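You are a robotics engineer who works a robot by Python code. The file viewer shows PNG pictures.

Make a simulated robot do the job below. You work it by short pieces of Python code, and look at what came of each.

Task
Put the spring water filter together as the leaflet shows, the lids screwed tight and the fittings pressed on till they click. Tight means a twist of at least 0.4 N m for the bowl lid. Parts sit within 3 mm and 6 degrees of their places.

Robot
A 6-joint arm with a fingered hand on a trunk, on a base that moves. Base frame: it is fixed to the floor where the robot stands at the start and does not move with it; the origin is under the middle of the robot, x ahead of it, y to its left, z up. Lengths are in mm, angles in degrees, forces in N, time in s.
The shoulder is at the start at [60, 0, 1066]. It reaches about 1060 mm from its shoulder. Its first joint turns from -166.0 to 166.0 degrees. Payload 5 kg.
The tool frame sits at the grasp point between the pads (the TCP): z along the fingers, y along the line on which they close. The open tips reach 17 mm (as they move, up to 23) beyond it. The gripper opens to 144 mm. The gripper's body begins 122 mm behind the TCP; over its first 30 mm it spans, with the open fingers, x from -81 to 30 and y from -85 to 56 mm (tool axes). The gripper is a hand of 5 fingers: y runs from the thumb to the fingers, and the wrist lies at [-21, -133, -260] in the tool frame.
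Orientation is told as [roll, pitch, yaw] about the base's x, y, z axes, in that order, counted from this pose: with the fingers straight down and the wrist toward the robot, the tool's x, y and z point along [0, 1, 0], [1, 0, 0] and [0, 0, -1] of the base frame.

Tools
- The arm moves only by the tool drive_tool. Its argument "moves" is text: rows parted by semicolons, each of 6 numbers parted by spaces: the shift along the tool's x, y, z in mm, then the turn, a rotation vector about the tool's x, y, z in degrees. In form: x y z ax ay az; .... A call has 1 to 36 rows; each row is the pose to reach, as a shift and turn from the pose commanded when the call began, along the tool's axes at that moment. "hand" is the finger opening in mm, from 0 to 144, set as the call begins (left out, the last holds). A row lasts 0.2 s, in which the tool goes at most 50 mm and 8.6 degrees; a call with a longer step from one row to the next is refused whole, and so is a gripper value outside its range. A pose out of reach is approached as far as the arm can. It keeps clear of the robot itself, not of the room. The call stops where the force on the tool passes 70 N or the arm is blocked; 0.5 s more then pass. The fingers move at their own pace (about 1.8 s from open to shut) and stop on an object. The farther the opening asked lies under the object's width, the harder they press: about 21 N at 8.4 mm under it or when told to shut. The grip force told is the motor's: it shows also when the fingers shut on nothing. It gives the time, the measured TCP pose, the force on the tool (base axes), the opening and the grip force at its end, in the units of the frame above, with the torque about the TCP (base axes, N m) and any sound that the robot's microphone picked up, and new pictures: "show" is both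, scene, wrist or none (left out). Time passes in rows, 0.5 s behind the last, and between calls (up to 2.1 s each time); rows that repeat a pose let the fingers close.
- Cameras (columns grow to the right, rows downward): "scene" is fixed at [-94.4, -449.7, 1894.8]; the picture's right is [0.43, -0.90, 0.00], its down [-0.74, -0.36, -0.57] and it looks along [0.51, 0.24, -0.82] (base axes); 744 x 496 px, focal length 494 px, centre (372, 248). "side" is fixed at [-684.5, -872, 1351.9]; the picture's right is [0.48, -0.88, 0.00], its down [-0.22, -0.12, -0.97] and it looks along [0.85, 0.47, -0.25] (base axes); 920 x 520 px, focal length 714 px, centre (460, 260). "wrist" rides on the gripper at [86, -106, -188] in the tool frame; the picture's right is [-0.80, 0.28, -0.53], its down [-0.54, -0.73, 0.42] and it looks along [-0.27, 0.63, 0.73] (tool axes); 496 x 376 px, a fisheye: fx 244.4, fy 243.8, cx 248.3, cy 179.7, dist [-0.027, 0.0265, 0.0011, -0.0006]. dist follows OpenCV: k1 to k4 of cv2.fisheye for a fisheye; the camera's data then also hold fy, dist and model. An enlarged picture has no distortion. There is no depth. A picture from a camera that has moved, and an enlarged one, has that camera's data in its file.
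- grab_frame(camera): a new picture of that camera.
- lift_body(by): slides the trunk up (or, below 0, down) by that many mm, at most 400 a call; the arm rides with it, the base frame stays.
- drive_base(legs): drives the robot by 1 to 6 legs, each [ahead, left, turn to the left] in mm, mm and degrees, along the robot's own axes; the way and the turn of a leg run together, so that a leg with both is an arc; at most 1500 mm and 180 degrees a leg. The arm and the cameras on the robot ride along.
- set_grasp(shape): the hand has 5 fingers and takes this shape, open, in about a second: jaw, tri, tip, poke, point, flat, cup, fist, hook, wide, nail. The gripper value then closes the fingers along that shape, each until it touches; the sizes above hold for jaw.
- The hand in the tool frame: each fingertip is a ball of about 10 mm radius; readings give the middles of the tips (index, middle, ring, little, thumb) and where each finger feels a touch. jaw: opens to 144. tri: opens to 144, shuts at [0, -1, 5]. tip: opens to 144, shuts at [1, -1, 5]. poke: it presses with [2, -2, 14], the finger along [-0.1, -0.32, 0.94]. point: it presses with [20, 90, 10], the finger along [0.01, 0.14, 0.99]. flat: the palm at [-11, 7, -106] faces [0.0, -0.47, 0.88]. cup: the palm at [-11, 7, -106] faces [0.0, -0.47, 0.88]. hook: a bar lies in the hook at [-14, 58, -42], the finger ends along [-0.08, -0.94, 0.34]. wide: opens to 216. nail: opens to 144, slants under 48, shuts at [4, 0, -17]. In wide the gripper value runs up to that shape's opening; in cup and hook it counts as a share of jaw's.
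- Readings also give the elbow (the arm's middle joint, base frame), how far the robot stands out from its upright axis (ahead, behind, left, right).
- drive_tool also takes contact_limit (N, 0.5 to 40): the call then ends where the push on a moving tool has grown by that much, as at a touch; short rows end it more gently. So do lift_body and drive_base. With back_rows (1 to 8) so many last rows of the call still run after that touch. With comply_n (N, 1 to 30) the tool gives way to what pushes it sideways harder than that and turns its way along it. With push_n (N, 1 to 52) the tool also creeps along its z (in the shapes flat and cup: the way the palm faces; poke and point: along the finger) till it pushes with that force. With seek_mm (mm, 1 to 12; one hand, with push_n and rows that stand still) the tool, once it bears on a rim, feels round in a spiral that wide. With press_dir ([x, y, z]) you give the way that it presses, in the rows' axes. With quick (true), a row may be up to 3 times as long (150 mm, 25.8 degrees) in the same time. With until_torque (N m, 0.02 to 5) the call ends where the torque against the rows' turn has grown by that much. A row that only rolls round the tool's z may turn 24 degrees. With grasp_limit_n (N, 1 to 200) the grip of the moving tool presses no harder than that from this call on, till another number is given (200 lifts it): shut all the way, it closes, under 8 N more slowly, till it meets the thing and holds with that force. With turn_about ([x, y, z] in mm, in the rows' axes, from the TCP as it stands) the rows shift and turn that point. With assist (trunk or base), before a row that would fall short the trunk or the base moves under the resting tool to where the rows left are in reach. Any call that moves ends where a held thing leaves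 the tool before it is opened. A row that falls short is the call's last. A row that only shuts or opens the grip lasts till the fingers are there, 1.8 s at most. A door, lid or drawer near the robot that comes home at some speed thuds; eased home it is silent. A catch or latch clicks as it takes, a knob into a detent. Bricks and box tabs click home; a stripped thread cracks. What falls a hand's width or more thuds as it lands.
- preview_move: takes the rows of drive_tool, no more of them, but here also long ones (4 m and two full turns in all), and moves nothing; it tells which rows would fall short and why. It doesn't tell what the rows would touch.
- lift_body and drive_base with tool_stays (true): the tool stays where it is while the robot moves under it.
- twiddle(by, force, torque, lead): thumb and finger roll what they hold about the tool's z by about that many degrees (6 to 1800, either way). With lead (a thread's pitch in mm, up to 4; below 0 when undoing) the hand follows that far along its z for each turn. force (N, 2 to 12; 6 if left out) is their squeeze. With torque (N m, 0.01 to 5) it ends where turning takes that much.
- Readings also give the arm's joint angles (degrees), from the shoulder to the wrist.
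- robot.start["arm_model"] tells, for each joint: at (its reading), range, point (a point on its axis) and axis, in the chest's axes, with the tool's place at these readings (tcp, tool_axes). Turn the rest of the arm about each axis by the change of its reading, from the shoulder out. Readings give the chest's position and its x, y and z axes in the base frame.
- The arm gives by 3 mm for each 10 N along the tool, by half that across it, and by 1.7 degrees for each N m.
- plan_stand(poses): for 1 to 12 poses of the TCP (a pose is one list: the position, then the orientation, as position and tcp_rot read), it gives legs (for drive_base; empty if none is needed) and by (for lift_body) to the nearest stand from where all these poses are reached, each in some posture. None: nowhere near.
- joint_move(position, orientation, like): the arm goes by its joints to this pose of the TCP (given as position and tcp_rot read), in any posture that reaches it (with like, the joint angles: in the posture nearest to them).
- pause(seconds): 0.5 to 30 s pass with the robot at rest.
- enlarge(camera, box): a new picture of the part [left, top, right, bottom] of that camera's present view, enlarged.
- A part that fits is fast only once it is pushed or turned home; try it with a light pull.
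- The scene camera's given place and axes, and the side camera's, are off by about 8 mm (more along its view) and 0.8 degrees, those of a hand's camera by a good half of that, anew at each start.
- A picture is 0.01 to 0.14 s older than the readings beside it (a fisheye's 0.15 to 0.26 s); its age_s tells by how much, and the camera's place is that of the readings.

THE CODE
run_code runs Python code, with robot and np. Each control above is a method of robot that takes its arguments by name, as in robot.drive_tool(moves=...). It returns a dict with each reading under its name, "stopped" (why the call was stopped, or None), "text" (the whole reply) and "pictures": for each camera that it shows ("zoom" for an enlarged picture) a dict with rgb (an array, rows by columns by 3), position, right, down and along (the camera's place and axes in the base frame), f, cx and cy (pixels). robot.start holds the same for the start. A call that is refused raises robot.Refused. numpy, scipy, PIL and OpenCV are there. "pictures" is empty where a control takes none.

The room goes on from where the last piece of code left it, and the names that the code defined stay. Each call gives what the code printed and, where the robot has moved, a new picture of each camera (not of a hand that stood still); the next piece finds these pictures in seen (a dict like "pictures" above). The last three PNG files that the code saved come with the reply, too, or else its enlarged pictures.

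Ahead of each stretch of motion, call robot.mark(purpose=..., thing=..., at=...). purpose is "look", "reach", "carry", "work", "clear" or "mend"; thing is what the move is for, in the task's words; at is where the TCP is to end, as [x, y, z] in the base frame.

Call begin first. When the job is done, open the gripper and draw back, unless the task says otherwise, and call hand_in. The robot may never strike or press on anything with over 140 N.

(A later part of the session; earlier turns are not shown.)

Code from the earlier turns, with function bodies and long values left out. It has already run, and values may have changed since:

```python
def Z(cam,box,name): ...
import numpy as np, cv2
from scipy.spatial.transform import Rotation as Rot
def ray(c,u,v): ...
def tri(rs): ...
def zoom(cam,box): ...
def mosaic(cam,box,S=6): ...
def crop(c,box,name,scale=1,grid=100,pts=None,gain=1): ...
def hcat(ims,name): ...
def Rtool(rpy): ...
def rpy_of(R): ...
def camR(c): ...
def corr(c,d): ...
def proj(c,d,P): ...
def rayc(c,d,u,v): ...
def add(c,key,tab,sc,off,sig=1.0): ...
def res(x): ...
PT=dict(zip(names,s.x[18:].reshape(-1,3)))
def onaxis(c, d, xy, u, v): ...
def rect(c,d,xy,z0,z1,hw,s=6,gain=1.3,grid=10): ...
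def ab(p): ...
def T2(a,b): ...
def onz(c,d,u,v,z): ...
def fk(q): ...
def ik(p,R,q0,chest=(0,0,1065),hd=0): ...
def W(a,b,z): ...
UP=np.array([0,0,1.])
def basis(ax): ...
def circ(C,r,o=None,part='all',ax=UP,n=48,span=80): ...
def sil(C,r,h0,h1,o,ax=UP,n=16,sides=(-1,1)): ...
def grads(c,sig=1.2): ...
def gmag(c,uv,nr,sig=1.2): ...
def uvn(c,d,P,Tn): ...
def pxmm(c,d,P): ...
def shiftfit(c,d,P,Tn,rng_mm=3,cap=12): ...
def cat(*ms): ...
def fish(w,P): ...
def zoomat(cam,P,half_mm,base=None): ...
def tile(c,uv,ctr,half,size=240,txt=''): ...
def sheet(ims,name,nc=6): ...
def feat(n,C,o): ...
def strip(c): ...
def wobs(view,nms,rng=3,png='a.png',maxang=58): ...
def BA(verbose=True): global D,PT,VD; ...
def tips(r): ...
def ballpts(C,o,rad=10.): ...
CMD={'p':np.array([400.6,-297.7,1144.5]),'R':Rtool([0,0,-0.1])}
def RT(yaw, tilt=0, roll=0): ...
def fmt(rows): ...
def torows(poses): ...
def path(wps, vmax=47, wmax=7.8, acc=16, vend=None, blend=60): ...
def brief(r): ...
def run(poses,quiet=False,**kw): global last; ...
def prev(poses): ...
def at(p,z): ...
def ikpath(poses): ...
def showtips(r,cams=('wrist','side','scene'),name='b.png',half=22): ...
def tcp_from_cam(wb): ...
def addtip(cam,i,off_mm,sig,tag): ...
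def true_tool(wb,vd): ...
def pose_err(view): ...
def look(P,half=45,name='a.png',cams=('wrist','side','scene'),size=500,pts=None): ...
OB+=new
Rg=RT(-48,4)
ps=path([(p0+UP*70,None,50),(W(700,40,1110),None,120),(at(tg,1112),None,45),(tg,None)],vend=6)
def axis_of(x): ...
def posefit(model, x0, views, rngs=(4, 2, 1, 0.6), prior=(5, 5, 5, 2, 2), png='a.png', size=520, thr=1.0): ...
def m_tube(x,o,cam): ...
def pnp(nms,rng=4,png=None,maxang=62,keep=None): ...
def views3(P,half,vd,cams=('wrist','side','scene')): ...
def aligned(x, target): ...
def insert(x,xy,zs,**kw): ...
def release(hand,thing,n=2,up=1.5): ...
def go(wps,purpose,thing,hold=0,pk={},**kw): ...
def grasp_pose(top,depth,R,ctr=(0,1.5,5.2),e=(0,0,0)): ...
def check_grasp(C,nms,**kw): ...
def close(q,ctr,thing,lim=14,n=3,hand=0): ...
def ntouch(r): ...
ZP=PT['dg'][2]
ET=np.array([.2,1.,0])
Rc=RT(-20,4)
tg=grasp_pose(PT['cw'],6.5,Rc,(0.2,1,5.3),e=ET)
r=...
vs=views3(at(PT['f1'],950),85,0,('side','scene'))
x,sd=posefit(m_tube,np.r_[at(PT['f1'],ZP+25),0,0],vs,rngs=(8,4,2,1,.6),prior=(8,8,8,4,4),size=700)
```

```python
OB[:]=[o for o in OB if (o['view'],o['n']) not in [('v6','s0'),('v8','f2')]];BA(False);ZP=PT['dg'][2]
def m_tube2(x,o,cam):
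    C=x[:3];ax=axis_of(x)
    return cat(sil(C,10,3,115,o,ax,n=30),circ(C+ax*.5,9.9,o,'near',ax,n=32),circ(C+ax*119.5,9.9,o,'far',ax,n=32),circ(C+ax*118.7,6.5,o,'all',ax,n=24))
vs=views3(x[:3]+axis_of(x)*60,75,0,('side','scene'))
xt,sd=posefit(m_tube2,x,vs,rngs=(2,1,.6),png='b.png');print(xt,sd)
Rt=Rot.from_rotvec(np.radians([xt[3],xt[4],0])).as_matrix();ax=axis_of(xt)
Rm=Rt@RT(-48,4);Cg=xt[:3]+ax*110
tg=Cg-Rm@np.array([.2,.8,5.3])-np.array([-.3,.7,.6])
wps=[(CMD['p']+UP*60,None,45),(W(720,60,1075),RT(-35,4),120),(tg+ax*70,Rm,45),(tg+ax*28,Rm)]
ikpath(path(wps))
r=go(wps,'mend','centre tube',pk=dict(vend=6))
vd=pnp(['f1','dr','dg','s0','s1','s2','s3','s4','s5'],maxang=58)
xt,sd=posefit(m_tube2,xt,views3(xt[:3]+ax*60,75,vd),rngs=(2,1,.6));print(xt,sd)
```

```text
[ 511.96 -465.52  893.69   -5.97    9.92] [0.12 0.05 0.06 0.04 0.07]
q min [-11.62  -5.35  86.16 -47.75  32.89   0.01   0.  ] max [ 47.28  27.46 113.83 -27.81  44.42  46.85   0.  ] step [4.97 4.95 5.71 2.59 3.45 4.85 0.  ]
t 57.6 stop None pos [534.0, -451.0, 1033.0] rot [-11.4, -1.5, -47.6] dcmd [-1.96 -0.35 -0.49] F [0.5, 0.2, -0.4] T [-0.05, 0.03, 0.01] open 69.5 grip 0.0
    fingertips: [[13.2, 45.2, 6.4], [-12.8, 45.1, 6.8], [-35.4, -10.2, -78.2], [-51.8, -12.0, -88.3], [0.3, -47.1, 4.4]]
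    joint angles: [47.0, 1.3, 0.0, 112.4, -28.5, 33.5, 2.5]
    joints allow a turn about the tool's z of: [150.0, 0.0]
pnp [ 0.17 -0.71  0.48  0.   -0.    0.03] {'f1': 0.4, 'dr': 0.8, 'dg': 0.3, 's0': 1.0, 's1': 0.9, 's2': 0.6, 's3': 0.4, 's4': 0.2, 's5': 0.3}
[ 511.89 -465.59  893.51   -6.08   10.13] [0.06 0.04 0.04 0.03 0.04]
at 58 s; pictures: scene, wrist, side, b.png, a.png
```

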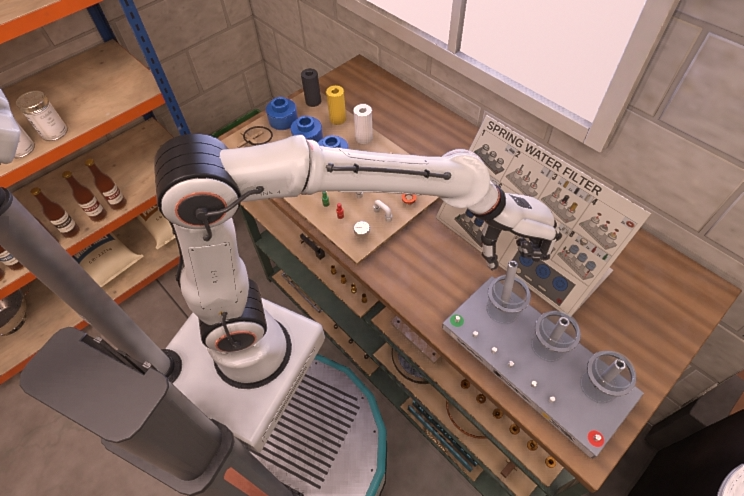

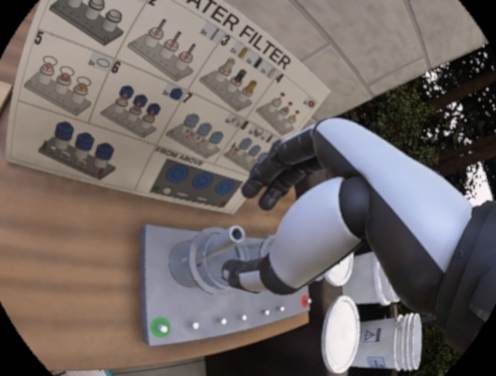

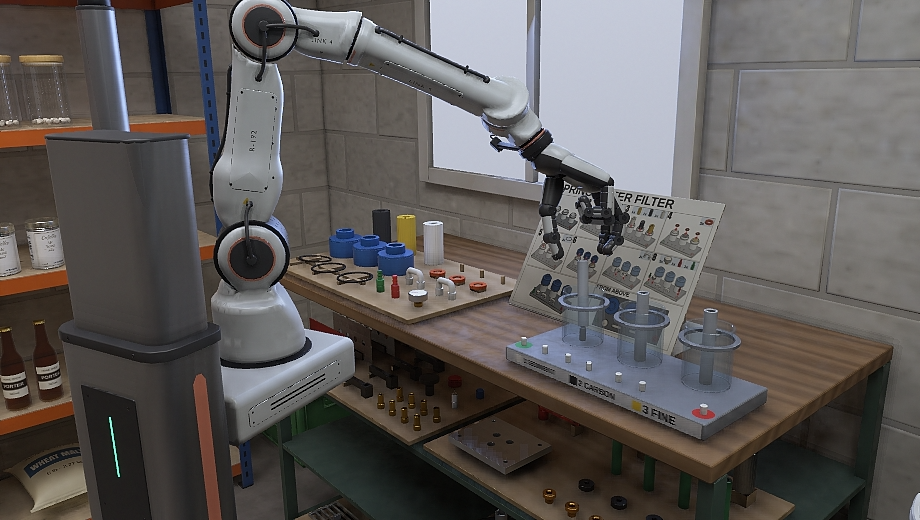

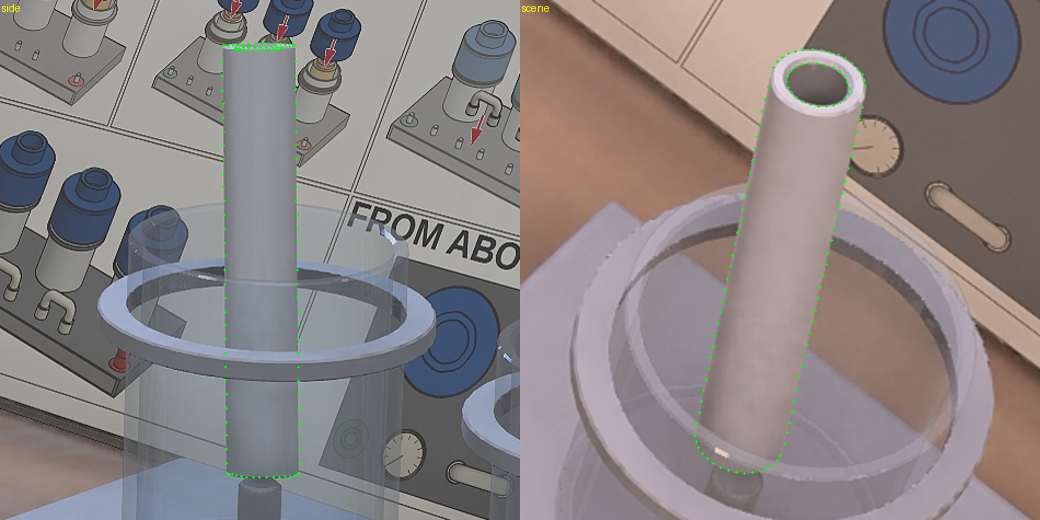

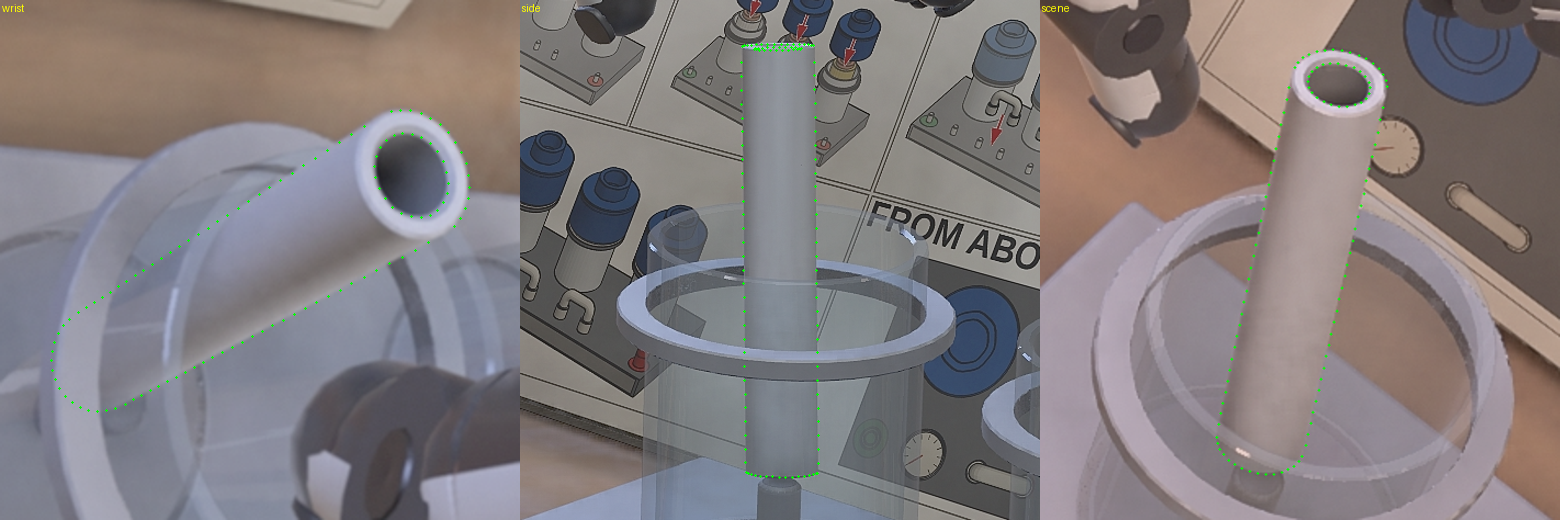

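```python
wb=robot.grab_frame(camera='wrist')['pictures']['wrist'];p,R=true_tool(wb,vd);e=p-CMD['p'];print(e)
ax=axis_of(xt);Cg=xt[:3]+ax*110
tg=Cg-Rm@np.array([.8,.8,5.3])-e
r=go([(tg,Rm)],'mend','centre tube',pk=dict(acc=5,vend=3),hand=32)
q,vd=check_grasp(Cg,['f1','dr','dg','s0','s1','s2','s3','s4','s5'],maxang=58)
d=CMD['R']@((q-np.array([.8,.8,5.3]))*[1,1,0]);tg=CMD['p']+d
r=run([(tg,Rm)]*5,hand=0,grasp_limit_n=14)
xt2,sd=posefit(m_tube,xt,views3(xt[:3]+ax*60,75,pnp(['f1','dr','dg','s0','s1','s2','s3','s4','s5'],maxang=58),('wrist','side')));print(xt2,sd)
```

```text
[ 0.07 -0.74  0.44]
t 59.1 stop None pos [530.2, -452.7, 1005.8] rot [-11.4, -1.5, -47.6] dcmd [-0.47 -0.32 -0.26] F [0.1, -0.4, 0.0] T [0.01, -0.01, 0.0] open 30.2 grip 0.0
    fingertips: [[12.0, 25.2, 6.1], [-13.0, 26.2, 6.6], [-35.4, -10.2, -78.2], [-51.8, -12.0, -88.3], [0.4, -26.9, 4.5]]
    joint angles: [47.8, 2.7, 0.0, 115.0, -29.1, 28.8, 5.5]
    joints allow a turn about the tool's z of: [0.0, 0.0]
pnp [-0.47 -0.23  0.54  0.04 -0.02 -0.02] {'f1': 0.9, 'dr': 0.5, 'dg': 0.2, 's0': 0.6, 's1': 0.6, 's2': 0.4, 's3': 0.2, 's4': 0.2, 's5': 0.2}
true-cmd [ 0.44 -0.55 -0.59] part in tool [0.22 0.75 4.35]
t 61.5 stop None pos [529.5, -453.5, 1005.2] rot [-11.4, -1.5, -47.6] dcmd [-0.71 -0.77 -0.98] F [0.3, -0.3, 0.1] T [-0.02, -0.01, -0.01] open 9.4 grip 13.3
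    mean force: [-0.14, 0.3, -0.06]
    fingertips: [[13.2, 15.4, 5.1], [-13.3, 13.1, 4.5], [-36.2, -7.6, -93.3], [-51.4, -7.3, -99.8], [0.2, -14.6, 4.2]]
    touch: [[7.1, 8.9, 4.7], [-7.3, 7.8, 5.0], -, -, [-0.5, -7.5, 3.9]]
    joint angles: [47.8, 2.6, 0.0, 115.0, -29.0, 28.8, 5.3]
    joints allow a turn about the tool's z of: [0.0, 0.0]
pnp [-1.1   0.2   0.06 -0.03 -0.02  0.01] {'f1': 1.2, 'dr': 0.2, 'dg': 0.3, 's0': 0.8, 's1': 0.7, 's2': 0.6, 's3': 0.3, 's4': 0.6, 's5': 0.4}
[ 511.72 -467.36  894.7    -6.75   10.67] [0.06 0.06 0.04 0.05 0.05]
at 62 s; pictures: scene, wrist, side, a.png
```

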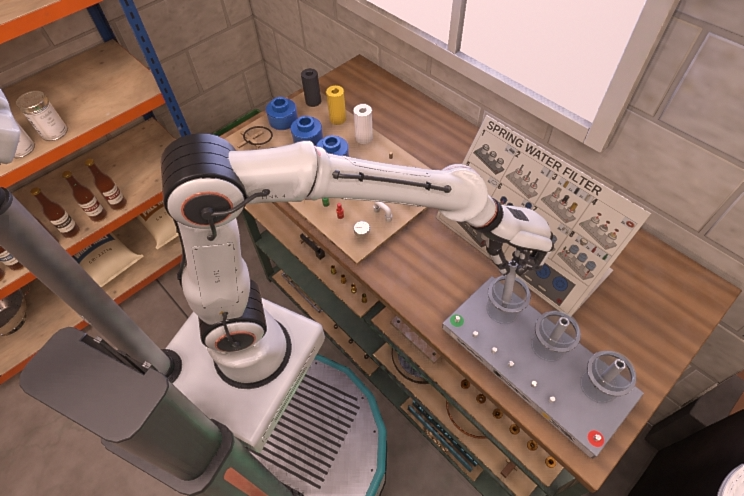

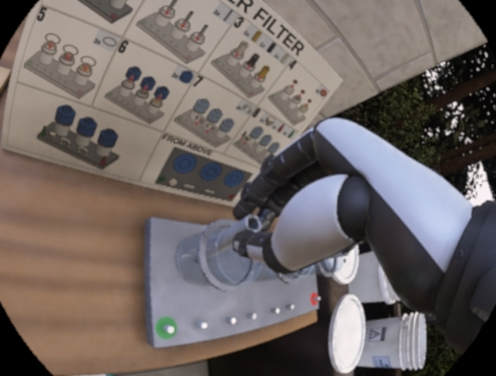

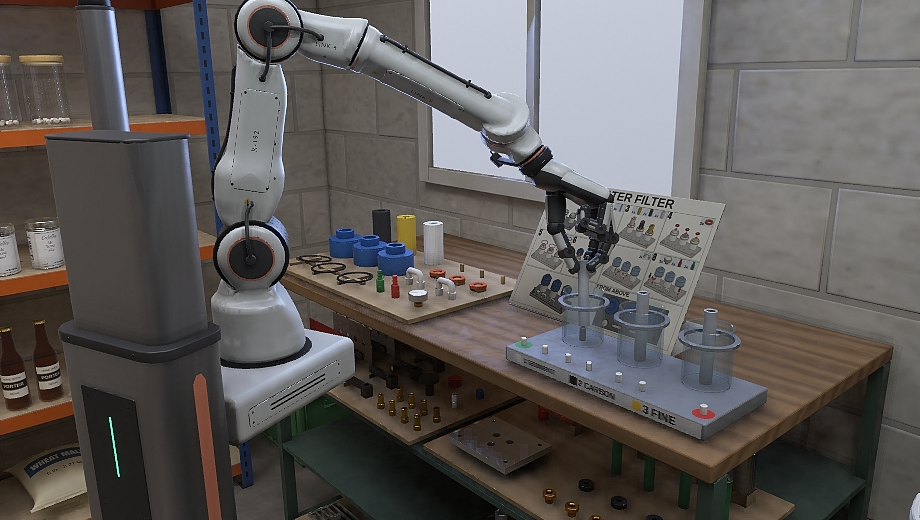

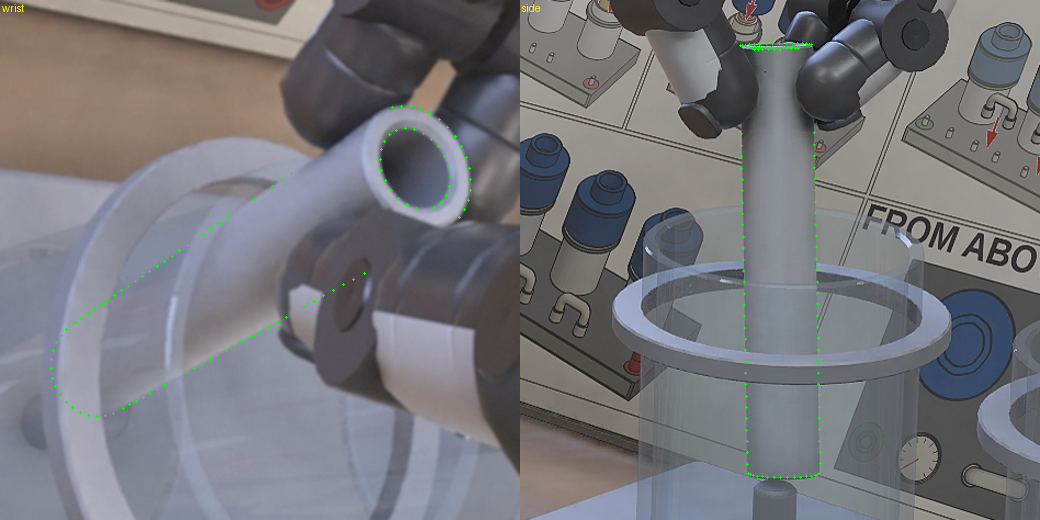

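```python
p1,R1=aligned(xt2,at(PT['f1'],ZP+33))
mid=Rot.from_matrix(R1@CMD['R'].T).as_rotvec()
r=go([(CMD['p']+UP*8+(p1-CMD['p'])*.2,Rot.from_rotvec(mid*.2).as_matrix()@CMD['R'],10),(p1,R1)],'mend','centre tube',pk=dict(acc=8,vend=5))
vd=pnp(['f1','dr','dg','s0','s1','s2','s3','s4','s5'],maxang=58)
x,sd=posefit(m_tube,np.r_[at(PT['f1'],ZP+33),0,0],views3(at(PT['f1'],ZP+93),70,vd,('wrist','side')))
print(x,sd,'foot - spigot',x[:3]-at(PT['f1'],ZP+25))
assert np.abs(x[:2]-PT['f1'][:2]).max()<3
robot.mark(purpose='mend',thing='centre tube',at=aligned(x,at(PT['f1'],ZP))[0].tolist())
r=insert(x,PT['f1'],[ZP+29,ZP+25,ZP+21,ZP+16,ZP+11,ZP+6,ZP+2,ZP-1,ZP-2],contact_limit=8)
look(at(PT['f1'],930),75,'b.png');
```

```text
t 63.0 stop None pos [498.0, -467.3, 1015.9] rot [0.9, -3.8, -47.8] dcmd [-1.8  -0.54 -0.88] F [0.3, -0.1, 0.5] T [0.01, -0.01, 0.0] open 9.5 grip 13.9
    fingertips: [[13.2, 15.4, 5.1], [-13.3, 13.1, 4.5], [-35.3, -6.1, -93.1], [-51.4, -7.3, -99.8], [0.2, -14.6, 4.2]]
    touch: [[7.0, 11.0, 5.0], [-7.2, 8.5, 4.1], -, -, [-0.9, -5.8, 4.6]]
    joint angles: [59.7, 0.5, 0.0, 116.6, 13.8, 27.8, -34.8]
    joints allow a turn about the tool's z of: [0.0, 0.0]
pnp [-0.61 -1.34 -1.17  0.07  0.05 -0.09] {'f1': 0.3, 'dr': 1.3, 'dg': 0.4, 's0': 1.2, 's1': 1.1, 's2': 0.1, 's3': 0.5, 's4': 0.9, 's5': 0.9}
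[ 503.72 -468.25  902.76    0.19   -0.29] [0.06 0.06 0.06 0.05 0.04] foot - spigot [ 1.35 -0.18  7.87]
t 65.1 stop None pos [497.9, -466.0, 984.4] rot [0.8, -3.9, -47.9] dcmd [-1.13  0.2   2.48] F [0.2, -0.8, 2.3] T [-0.05, 0.03, -0.01] open 9.5 grip 14.3
    fingertips: [[13.2, 15.4, 5.1], [-13.3, 13.1, 4.5], [-35.3, -6.1, -93.1], [-51.4, -7.3, -99.8], [0.2, -14.6, 4.2]]
    touch: [[6.7, 10.5, 4.8], [-7.6, 8.1, 4.4], -, -, [-0.2, -6.4, 4.5]]
    joint angles: [59.7, 2.5, 0.0, 119.5, 19.7, 22.6, -38.4]
    joints allow a turn about the tool's z of: [0.0, 0.0]
foot z now ~ 871.2574635258096 target 867.8827945015239
at 65 s; pictures: scene, wrist, side, a.png, b.png
```

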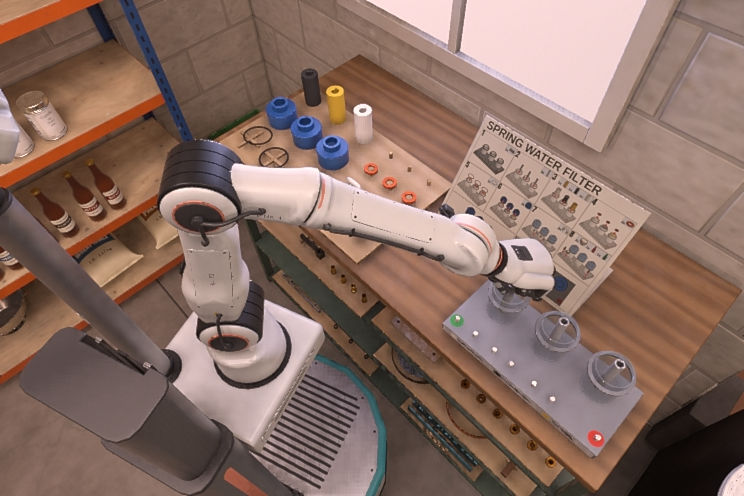

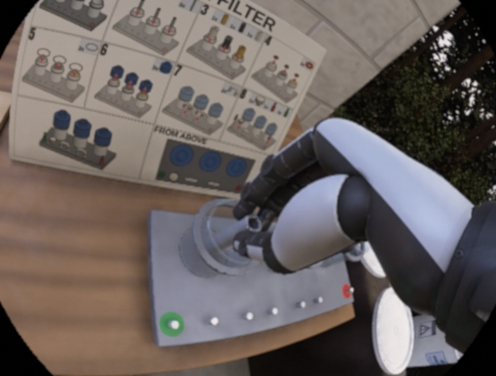

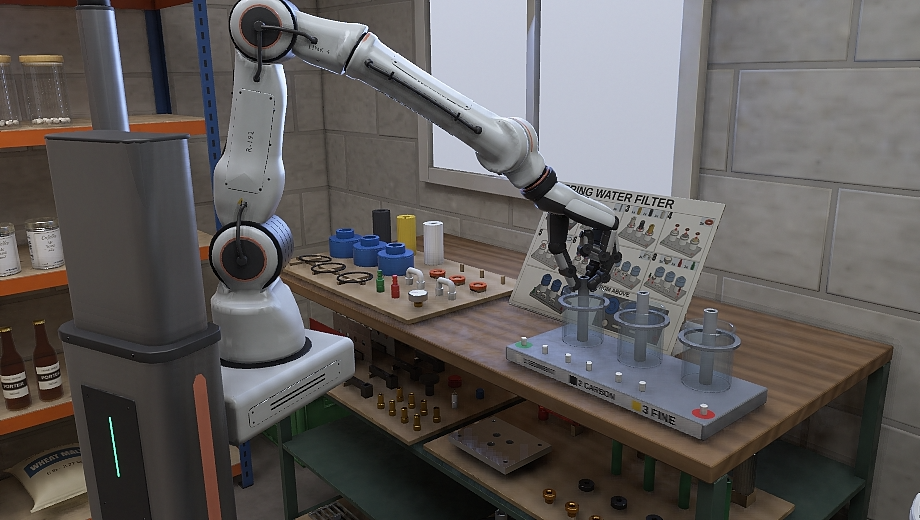

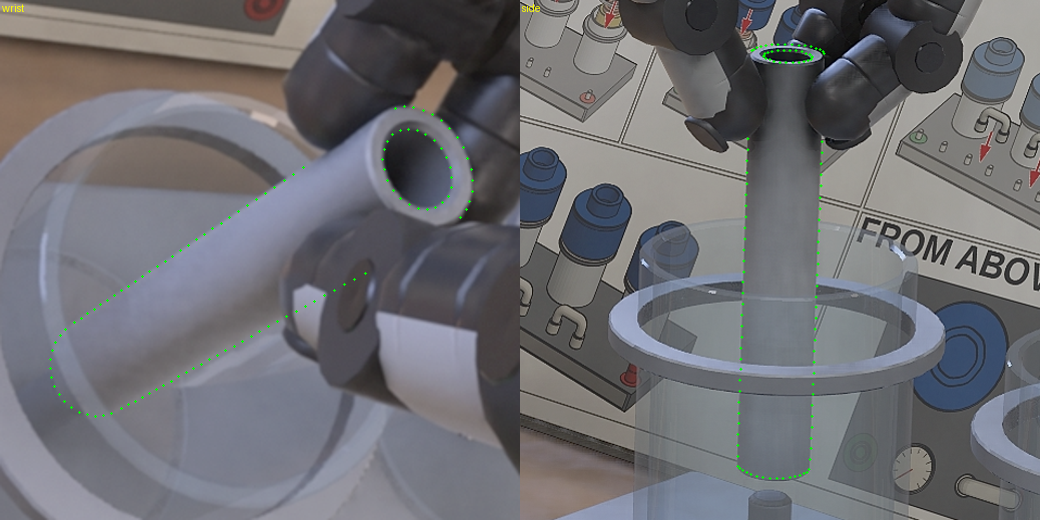

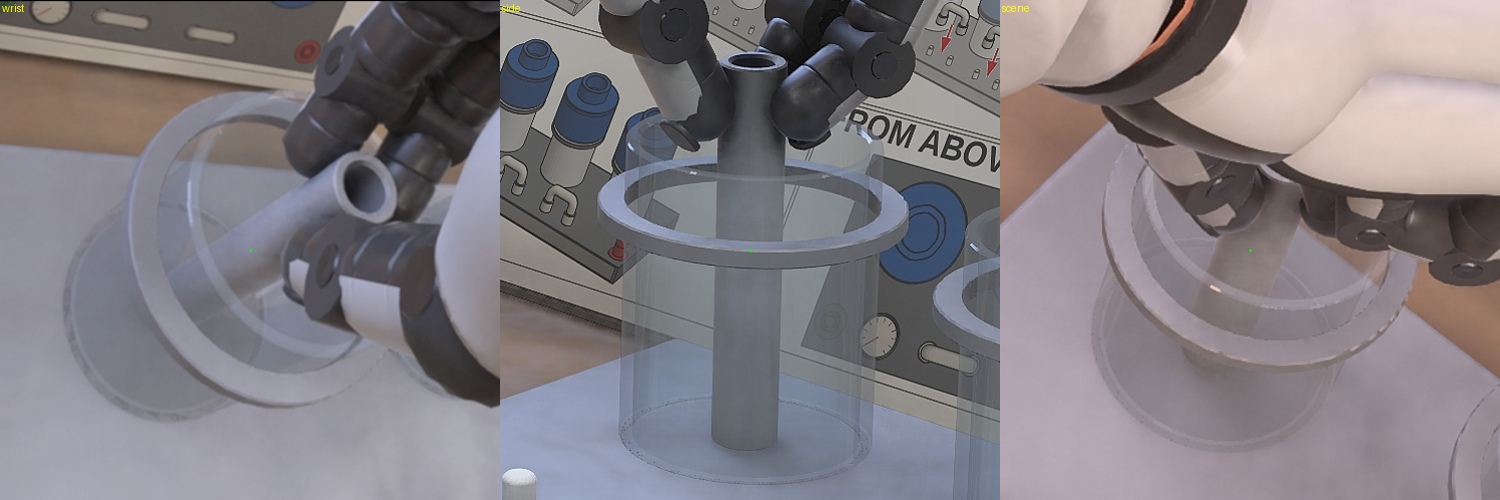

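```python
def release(hand,thing,n=1):
    robot.mark(purpose='clear',thing=thing,at=CMD['p'].tolist())
    r=run([(CMD['p'],CMD['R'])]*n,hand=hand,quiet=True);print('released t',r['t'],'open',r['opening'],'touch',r.get('touch'),'F',r['contact_force'])
    assert ntouch(r)==0 and r['opening']>hand-4
    return r
release(36,'centre tube')
ET=np.array([-.8,.8,1.0])
tg=grasp_pose(PT['cw'],6.5,Rc,(0.2,1,5.3),e=ET)
r=go([(CMD['p']+UP*65,None,45),(W(720,100,1060),RT(-35,4),120),(tg+UP*65,Rc,45),(tg,Rc)],'reach','white cartridge',hand=70,pk=dict(vend=6))
q,vd=check_grasp(PT['cw']-UP*6.5,['cw','cy','cb','w1','w2','w3','l2','l3'])
TU={}
for n in['f1','f2','f3']:
    TU[n],sd=posefit(m_tube2,np.r_[at(PT[n],ZP),0,0],views3(at(PT[n],ZP+60),75,0,('side','scene')),png=n+'.png');print(n,TU[n][:3]-at(PT[n],ZP),TU[n][3:],'top',TU[n][:3]+axis_of(TU[n])*120-at(PT[n],ZP))
```

```text
released t 66.8 open 36.0 touch [None, None, None, None, [5.1, -30.9, 17.0]] F [2.4, -2.8, 2.1]
Traceback (most recent call last):
  File "code38", line 7, in <module>
    release(36,'centre tube')
    ~~~~~~~^^^^^^^^^^^^^^^^^^
  File "code38", line 5, in release
    assert ntouch(r)==0 and r['opening']>hand-4
           ^^^^^^^^^^^^^^^^^^^^^^^^^^^^^^^^^^^^
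AssertionError
at 67 s; pictures: scene, wrist, side
```

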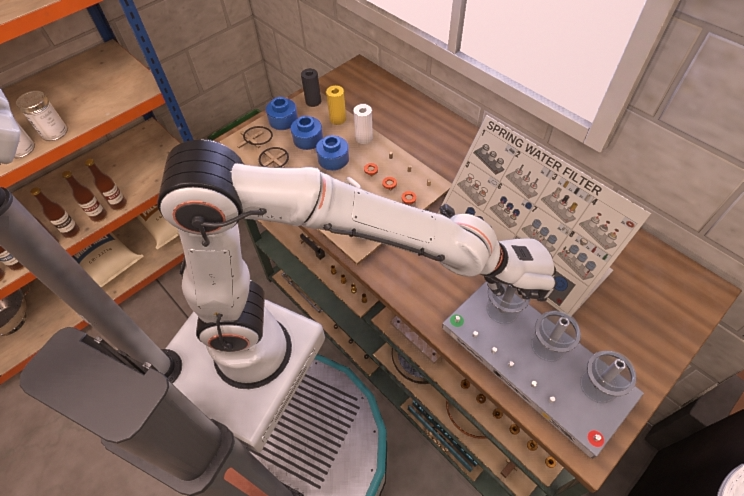

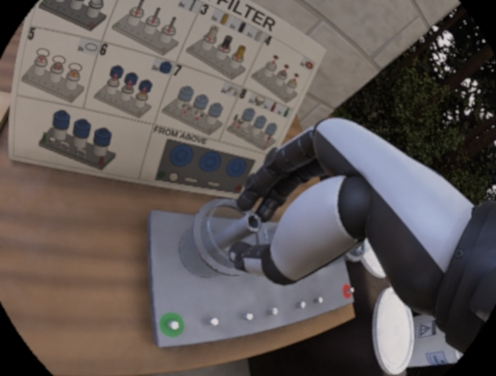

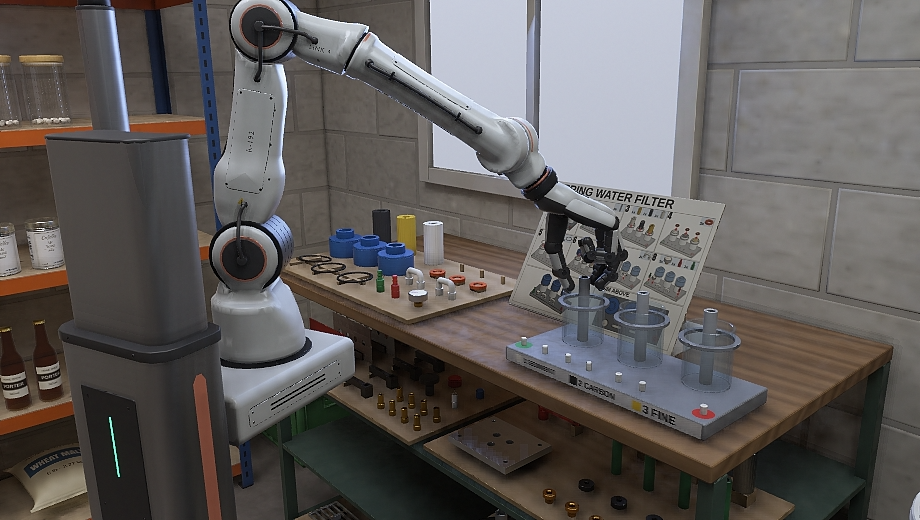

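```python
ET=np.array([-.8,.8,1.0])
tg=grasp_pose(PT['cw'],6.5,Rc,(0.2,1,5.3),e=ET)
r=go([(CMD['p']+UP*65,None,45),(W(720,100,1060),RT(-35,4),120),(tg+UP*65,Rc,45),(tg,Rc)],'reach','white cartridge',hand=70,pk=dict(vend=6))
q,vd=check_grasp(PT['cw']-UP*6.5,['cw','cy','cb','w1','w2','w3','l2','l3'])
TU={}
for n in['f1','f2','f3']:
    TU[n],sd=posefit(m_tube2,np.r_[at(PT[n],ZP),0,0],views3(at(PT[n],ZP+60),75,0,('side','scene')),png=n+'.png');print(n,TU[n][:3]-at(PT[n],ZP),TU[n][3:],'top',TU[n][:3]+axis_of(TU[n])*120-at(PT[n],ZP))
```

```text
t 71.3 stop None pos [890.0, 83.6, 959.6] rot [-0.1, -4.1, -20.0] dcmd [-0.89  1.46 -1.7 ] F [0.7, 0.3, 0.8] T [0.01, -0.02, -0.01] open 70.2 grip 0.1
    fingertips: [[13.5, 44.1, 6.1], [-11.9, 44.8, 5.2], [-35.3, -9.5, -78.0], [-51.9, -12.0, -88.2], [0.7, -46.6, 4.3]]
    joint angles: [-11.8, 28.4, 0.0, 87.9, -48.9, 38.8, 49.0]
    joints allow a turn about the tool's z of: [80.0, -20.0]
pnp [ 0.43  0.38 -1.08 -0.03  0.01 -0.14] {'cw': 0.2, 'cy': 0.4, 'cb': 0.8, 'w1': 0.2, 'w2': 0.2, 'w3': 0.1, 'l2': 0.5, 'l3': 0.7}
true-cmd [-1.06  1.2  -0.54] part in tool [-0.08  1.49  3.79]
f1 [-1.3  -0.86 -0.03] [-0.33  0.36] top [ -0.55  -0.16 119.96]
f2 [-0.6  -0.85 -0.02] [-0.31  0.33] top [  0.08  -0.2  119.97]
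f3 [-0.51  0.25  0.02] [-0.16  0.13] top [ -0.23   0.6  120.02]
at 71 s; pictures: scene, wrist, side, f1.png, f2.png, f3.png
```

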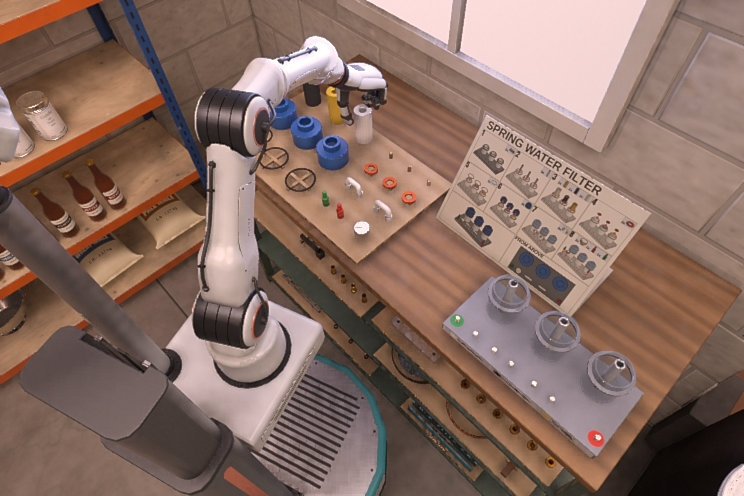

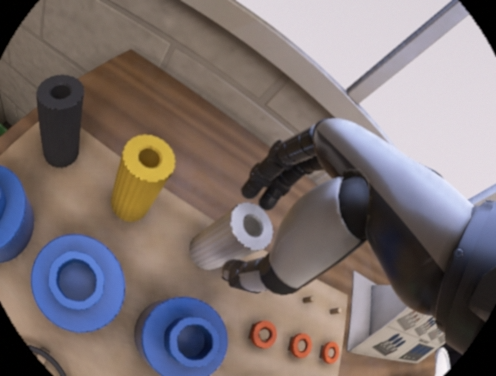

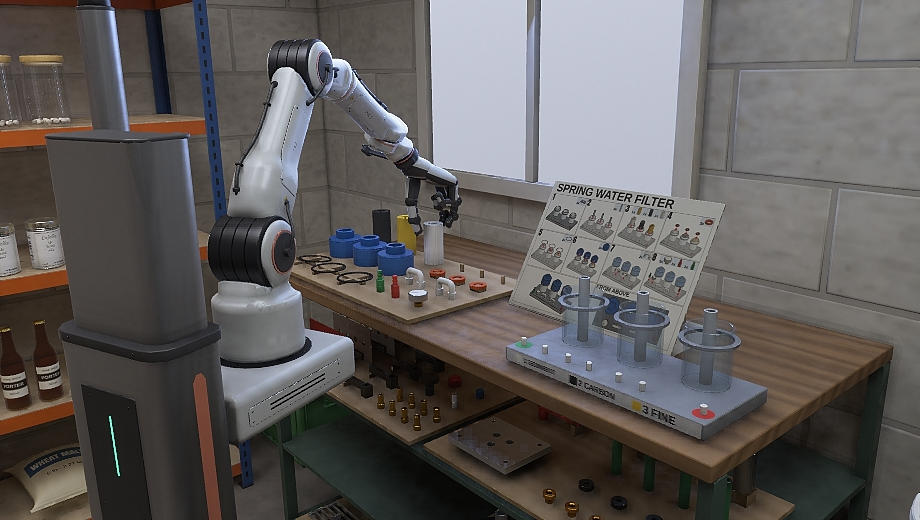

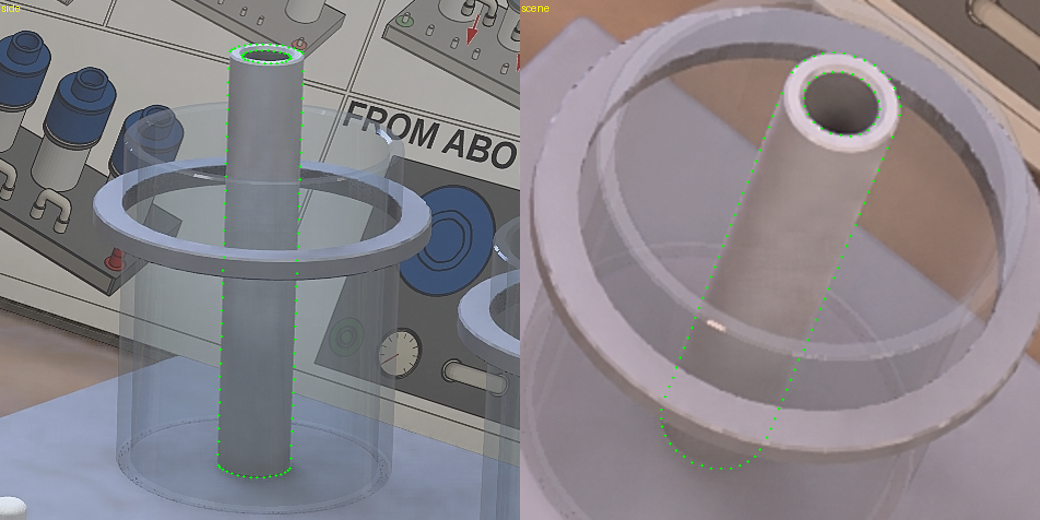

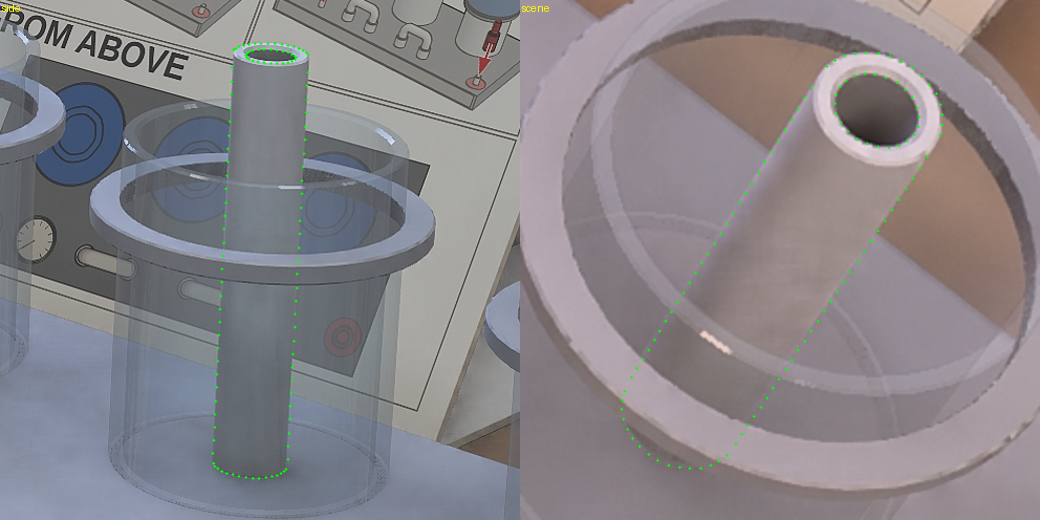

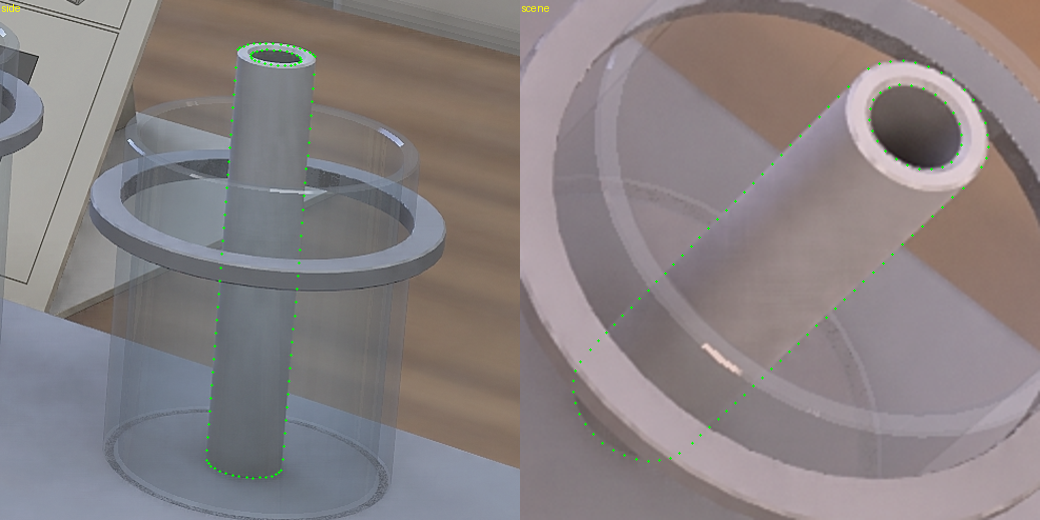

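```python
def close(q,ctr,thing,lim=14,n=5,hand=0,dz=True):
    d=np.array(q)-np.array(ctr);d=CMD['R']@d
    if not dz: d[2]=0
    tg=CMD['p']+d
    robot.mark(purpose='reach',thing=thing,at=tg.tolist())
    return run([(tg,CMD['R'])]*n,hand=hand,grasp_limit_n=lim)
HC=107.4
def m_cart(x,o,cam):
    C=x[:3];ax=axis_of(x)
    return cat(sil(C,25.9,3,90,o,ax,n=30),circ(C+ax*.3,25.7,o,'near',ax,n=60),circ(C+ax*HC,25.7,o,'all',ax,n=40),circ(C+ax*(HC-2),10.7,o,'all',ax,n=24))
def carry_offset(foot,Rnew):
    # commanded TCP minus the foot, once the hand has been turned to Rnew
    return Rnew@CMD['R'].T@(CMD['p']-foot)
r=close(q,(0.3,1.0,5.3),'white cartridge',lim=16)
assert r['grip_force']>6 and ntouch(r)==3
p0=CMD['p'].copy();OFF=carry_offset(PT['cw']-UP*HC,Rg)+np.array([-1,1,0])
TT={n:TU[n][:3]+axis_of(TU[n])*120 for n in TU}
tg=TT['f1']+UP*9+OFF
r=go([(p0+UP*90,None,50),(W(730,150,1115),RT(-32,4),120),(tg+UP*30,Rg,28),(tg,Rg)],'carry','white cartridge',pk=dict(vend=6))
vd=pnp(['f1','f2','dr','dg','s0','s1','s2','s3','s4','s5'],maxang=58,png='b.png')
foot=CMD['p']-OFF
x,sd=posefit(m_cart,np.r_[foot,0,0],views3(foot+UP*50,75,vd,('wrist','side')))
print(x,sd,'foot - tube top',x[:3]-TT['f1'])
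```

```text
t 73.5 stop None pos [890.7, 82.1, 962.5] rot [0.0, -4.2, -20.0] dcmd [-0.42  0.45 -0.34] F [0.5, 0.3, -0.3] T [0.01, -0.03, 0.01] open 42.8 grip 16.0
    mean force: [0.09, -0.16, 0.19]
    fingertips: [[13.3, 29.9, 6.3], [-12.8, 31.4, 5.6], [-35.9, -8.6, -90.9], [-51.3, -8.6, -99.0], [0.4, -34.3, 3.2]]
    touch: [[11.3, 23.0, 5.4], [-11.2, 23.4, 5.8], -, -, [0.4, -26.1, 5.5]]
    joint angles: [-11.6, 28.1, 0.0, 88.0, -48.8, 38.7, 48.8]
    joints allow a turn about the tool's z of: [80.0, -20.0]
t 78.5 stop None pos [496.7, -468.2, 1106.6] rot [-0.2, -3.8, -47.7] dcmd [-3.37 -0.24  1.1 ] F [-0.1, -0.2, 1.0] T [-0.02, 0.02, -0.04] open 42.7 grip 16.2
    fingertips: [[13.3, 29.9, 6.3], [-12.8, 31.4, 5.6], [-35.4, -7.0, -92.5], [-53.2, -8.2, -99.9], [0.4, -34.3, 3.2]]
    touch: [[10.7, 22.8, 4.9], [-10.9, 22.7, 5.8], -, -, [-1.1, -26.2, 5.3]]
    joint angles: [59.2, -3.4, 0.0, 107.8, 1.8, 41.8, -30.0]
    joints allow a turn about the tool's z of: [140.0, -100.0]
pnp [ 0.7   0.55 -0.45 -0.04 -0.03  0.  ] {'f1': 1.0, 'f2': 2.2, 'dr': 0.8, 'dg': 0.2, 's0': 1.3, 's1': 1.1, 's2': 0.3, 's3': 0.3, 's4': 0.8, 's5': 0.6}
[ 500.23 -467.27 1000.21    0.89   -1.23] [0.08 0.07 0.04 0.05 0.05] foot - tube top [-1.6   0.95 10.37]
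at 79 s; pictures: scene, wrist, side, b.png, a.png
```

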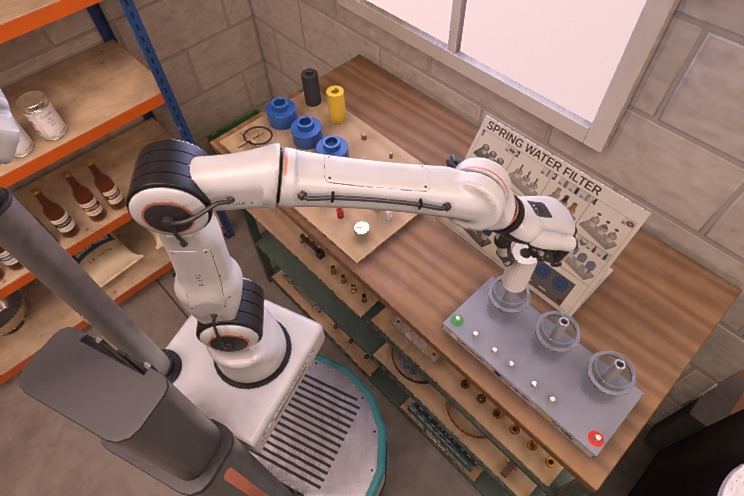

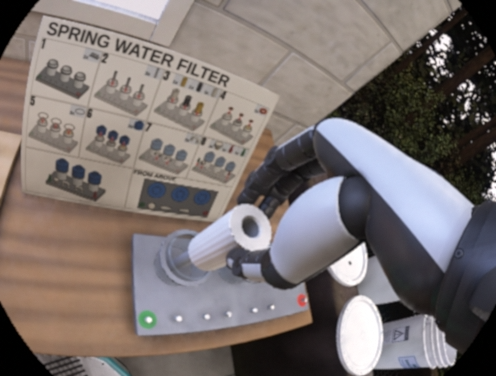

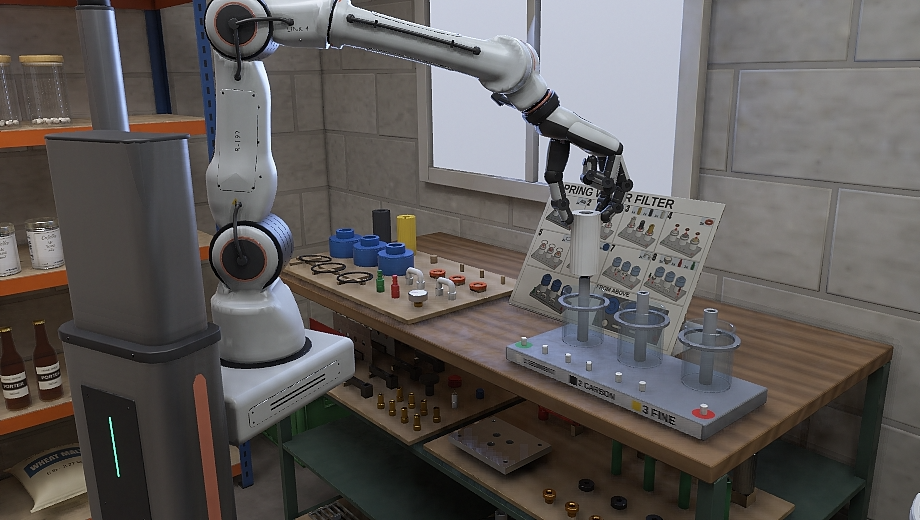

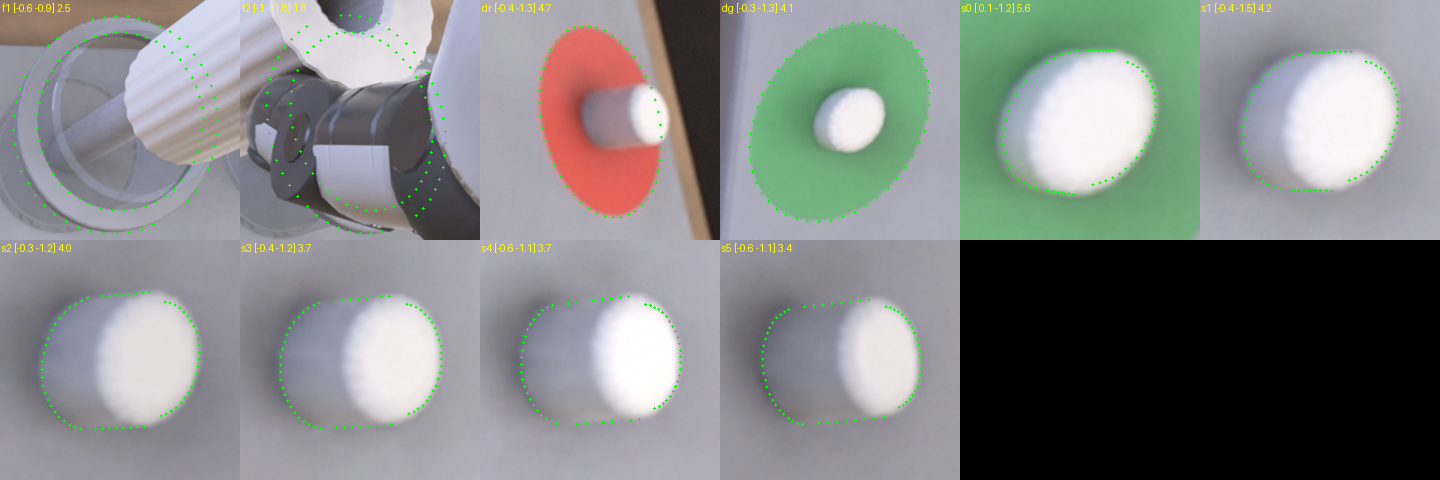

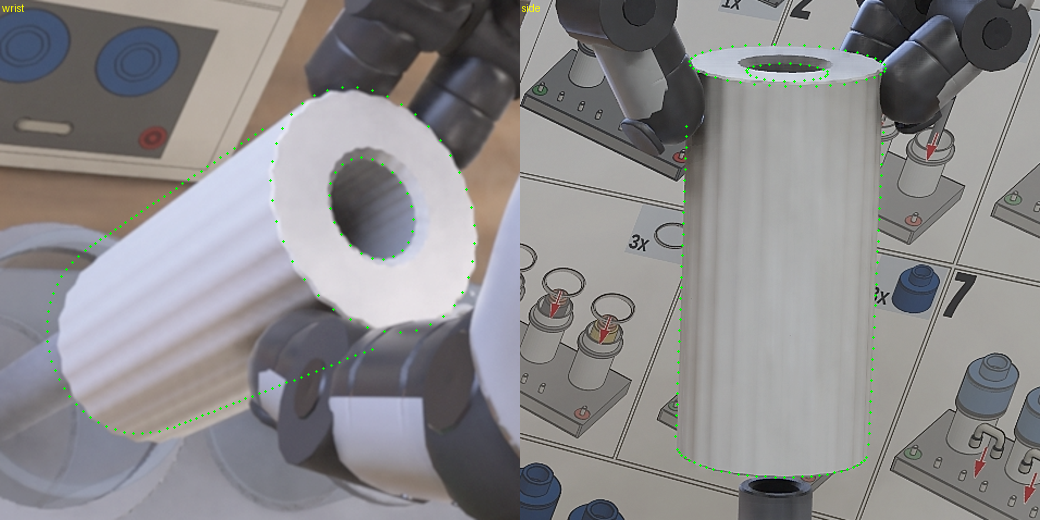

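```python
def score(model,x,views):
    t=0
    for c,d in views:
        P,Tn=model(x,corr(c,d)[0],c['cam']);uv,nr=uvn(c,d,P,Tn);k=pxmm(c,d,P.mean(0))
        t+=np.sqrt(gmag(c,uv,nr,1.5 if k<4 else 2.2)+.3).mean()
    return t/len(views)
def multifit(model,x0,views,H,tilts=(-4,0,4),png='a.png',**kw):
    best=None
    for tx in tilts:
        for ty in tilts:
            x1=np.array(x0,float);top=x1[:3]+axis_of(x1)*H;x1[3:5]+=[tx,ty];x1[:3]=top-axis_of(x1)*H
            x,sd=posefit(model,x1,views,png=None,prior=(8,8,5,5,5),**kw);s=score(model,x,views)
            if best is None or s>best[0]: best=(s,x)
    x,sd=posefit(model,best[1],views,rngs=(1,.6),png=png);print('score',round(best[0],2));return x,sd
vs=views3(foot+UP*50,75,vd)
x,sd=multifit(m_cart,np.r_[foot,0,0],vs,HC)
print(x,sd,'foot - tube top',x[:3]-TT['f1'])
```

```text
score 3.61
[ 496.84 -468.3  1000.62    0.09    0.52] [0.05 0.05 0.03 0.04 0.04] foot - tube top [-4.99 -0.08 10.78]
at 79 s; pictures: a.png
```

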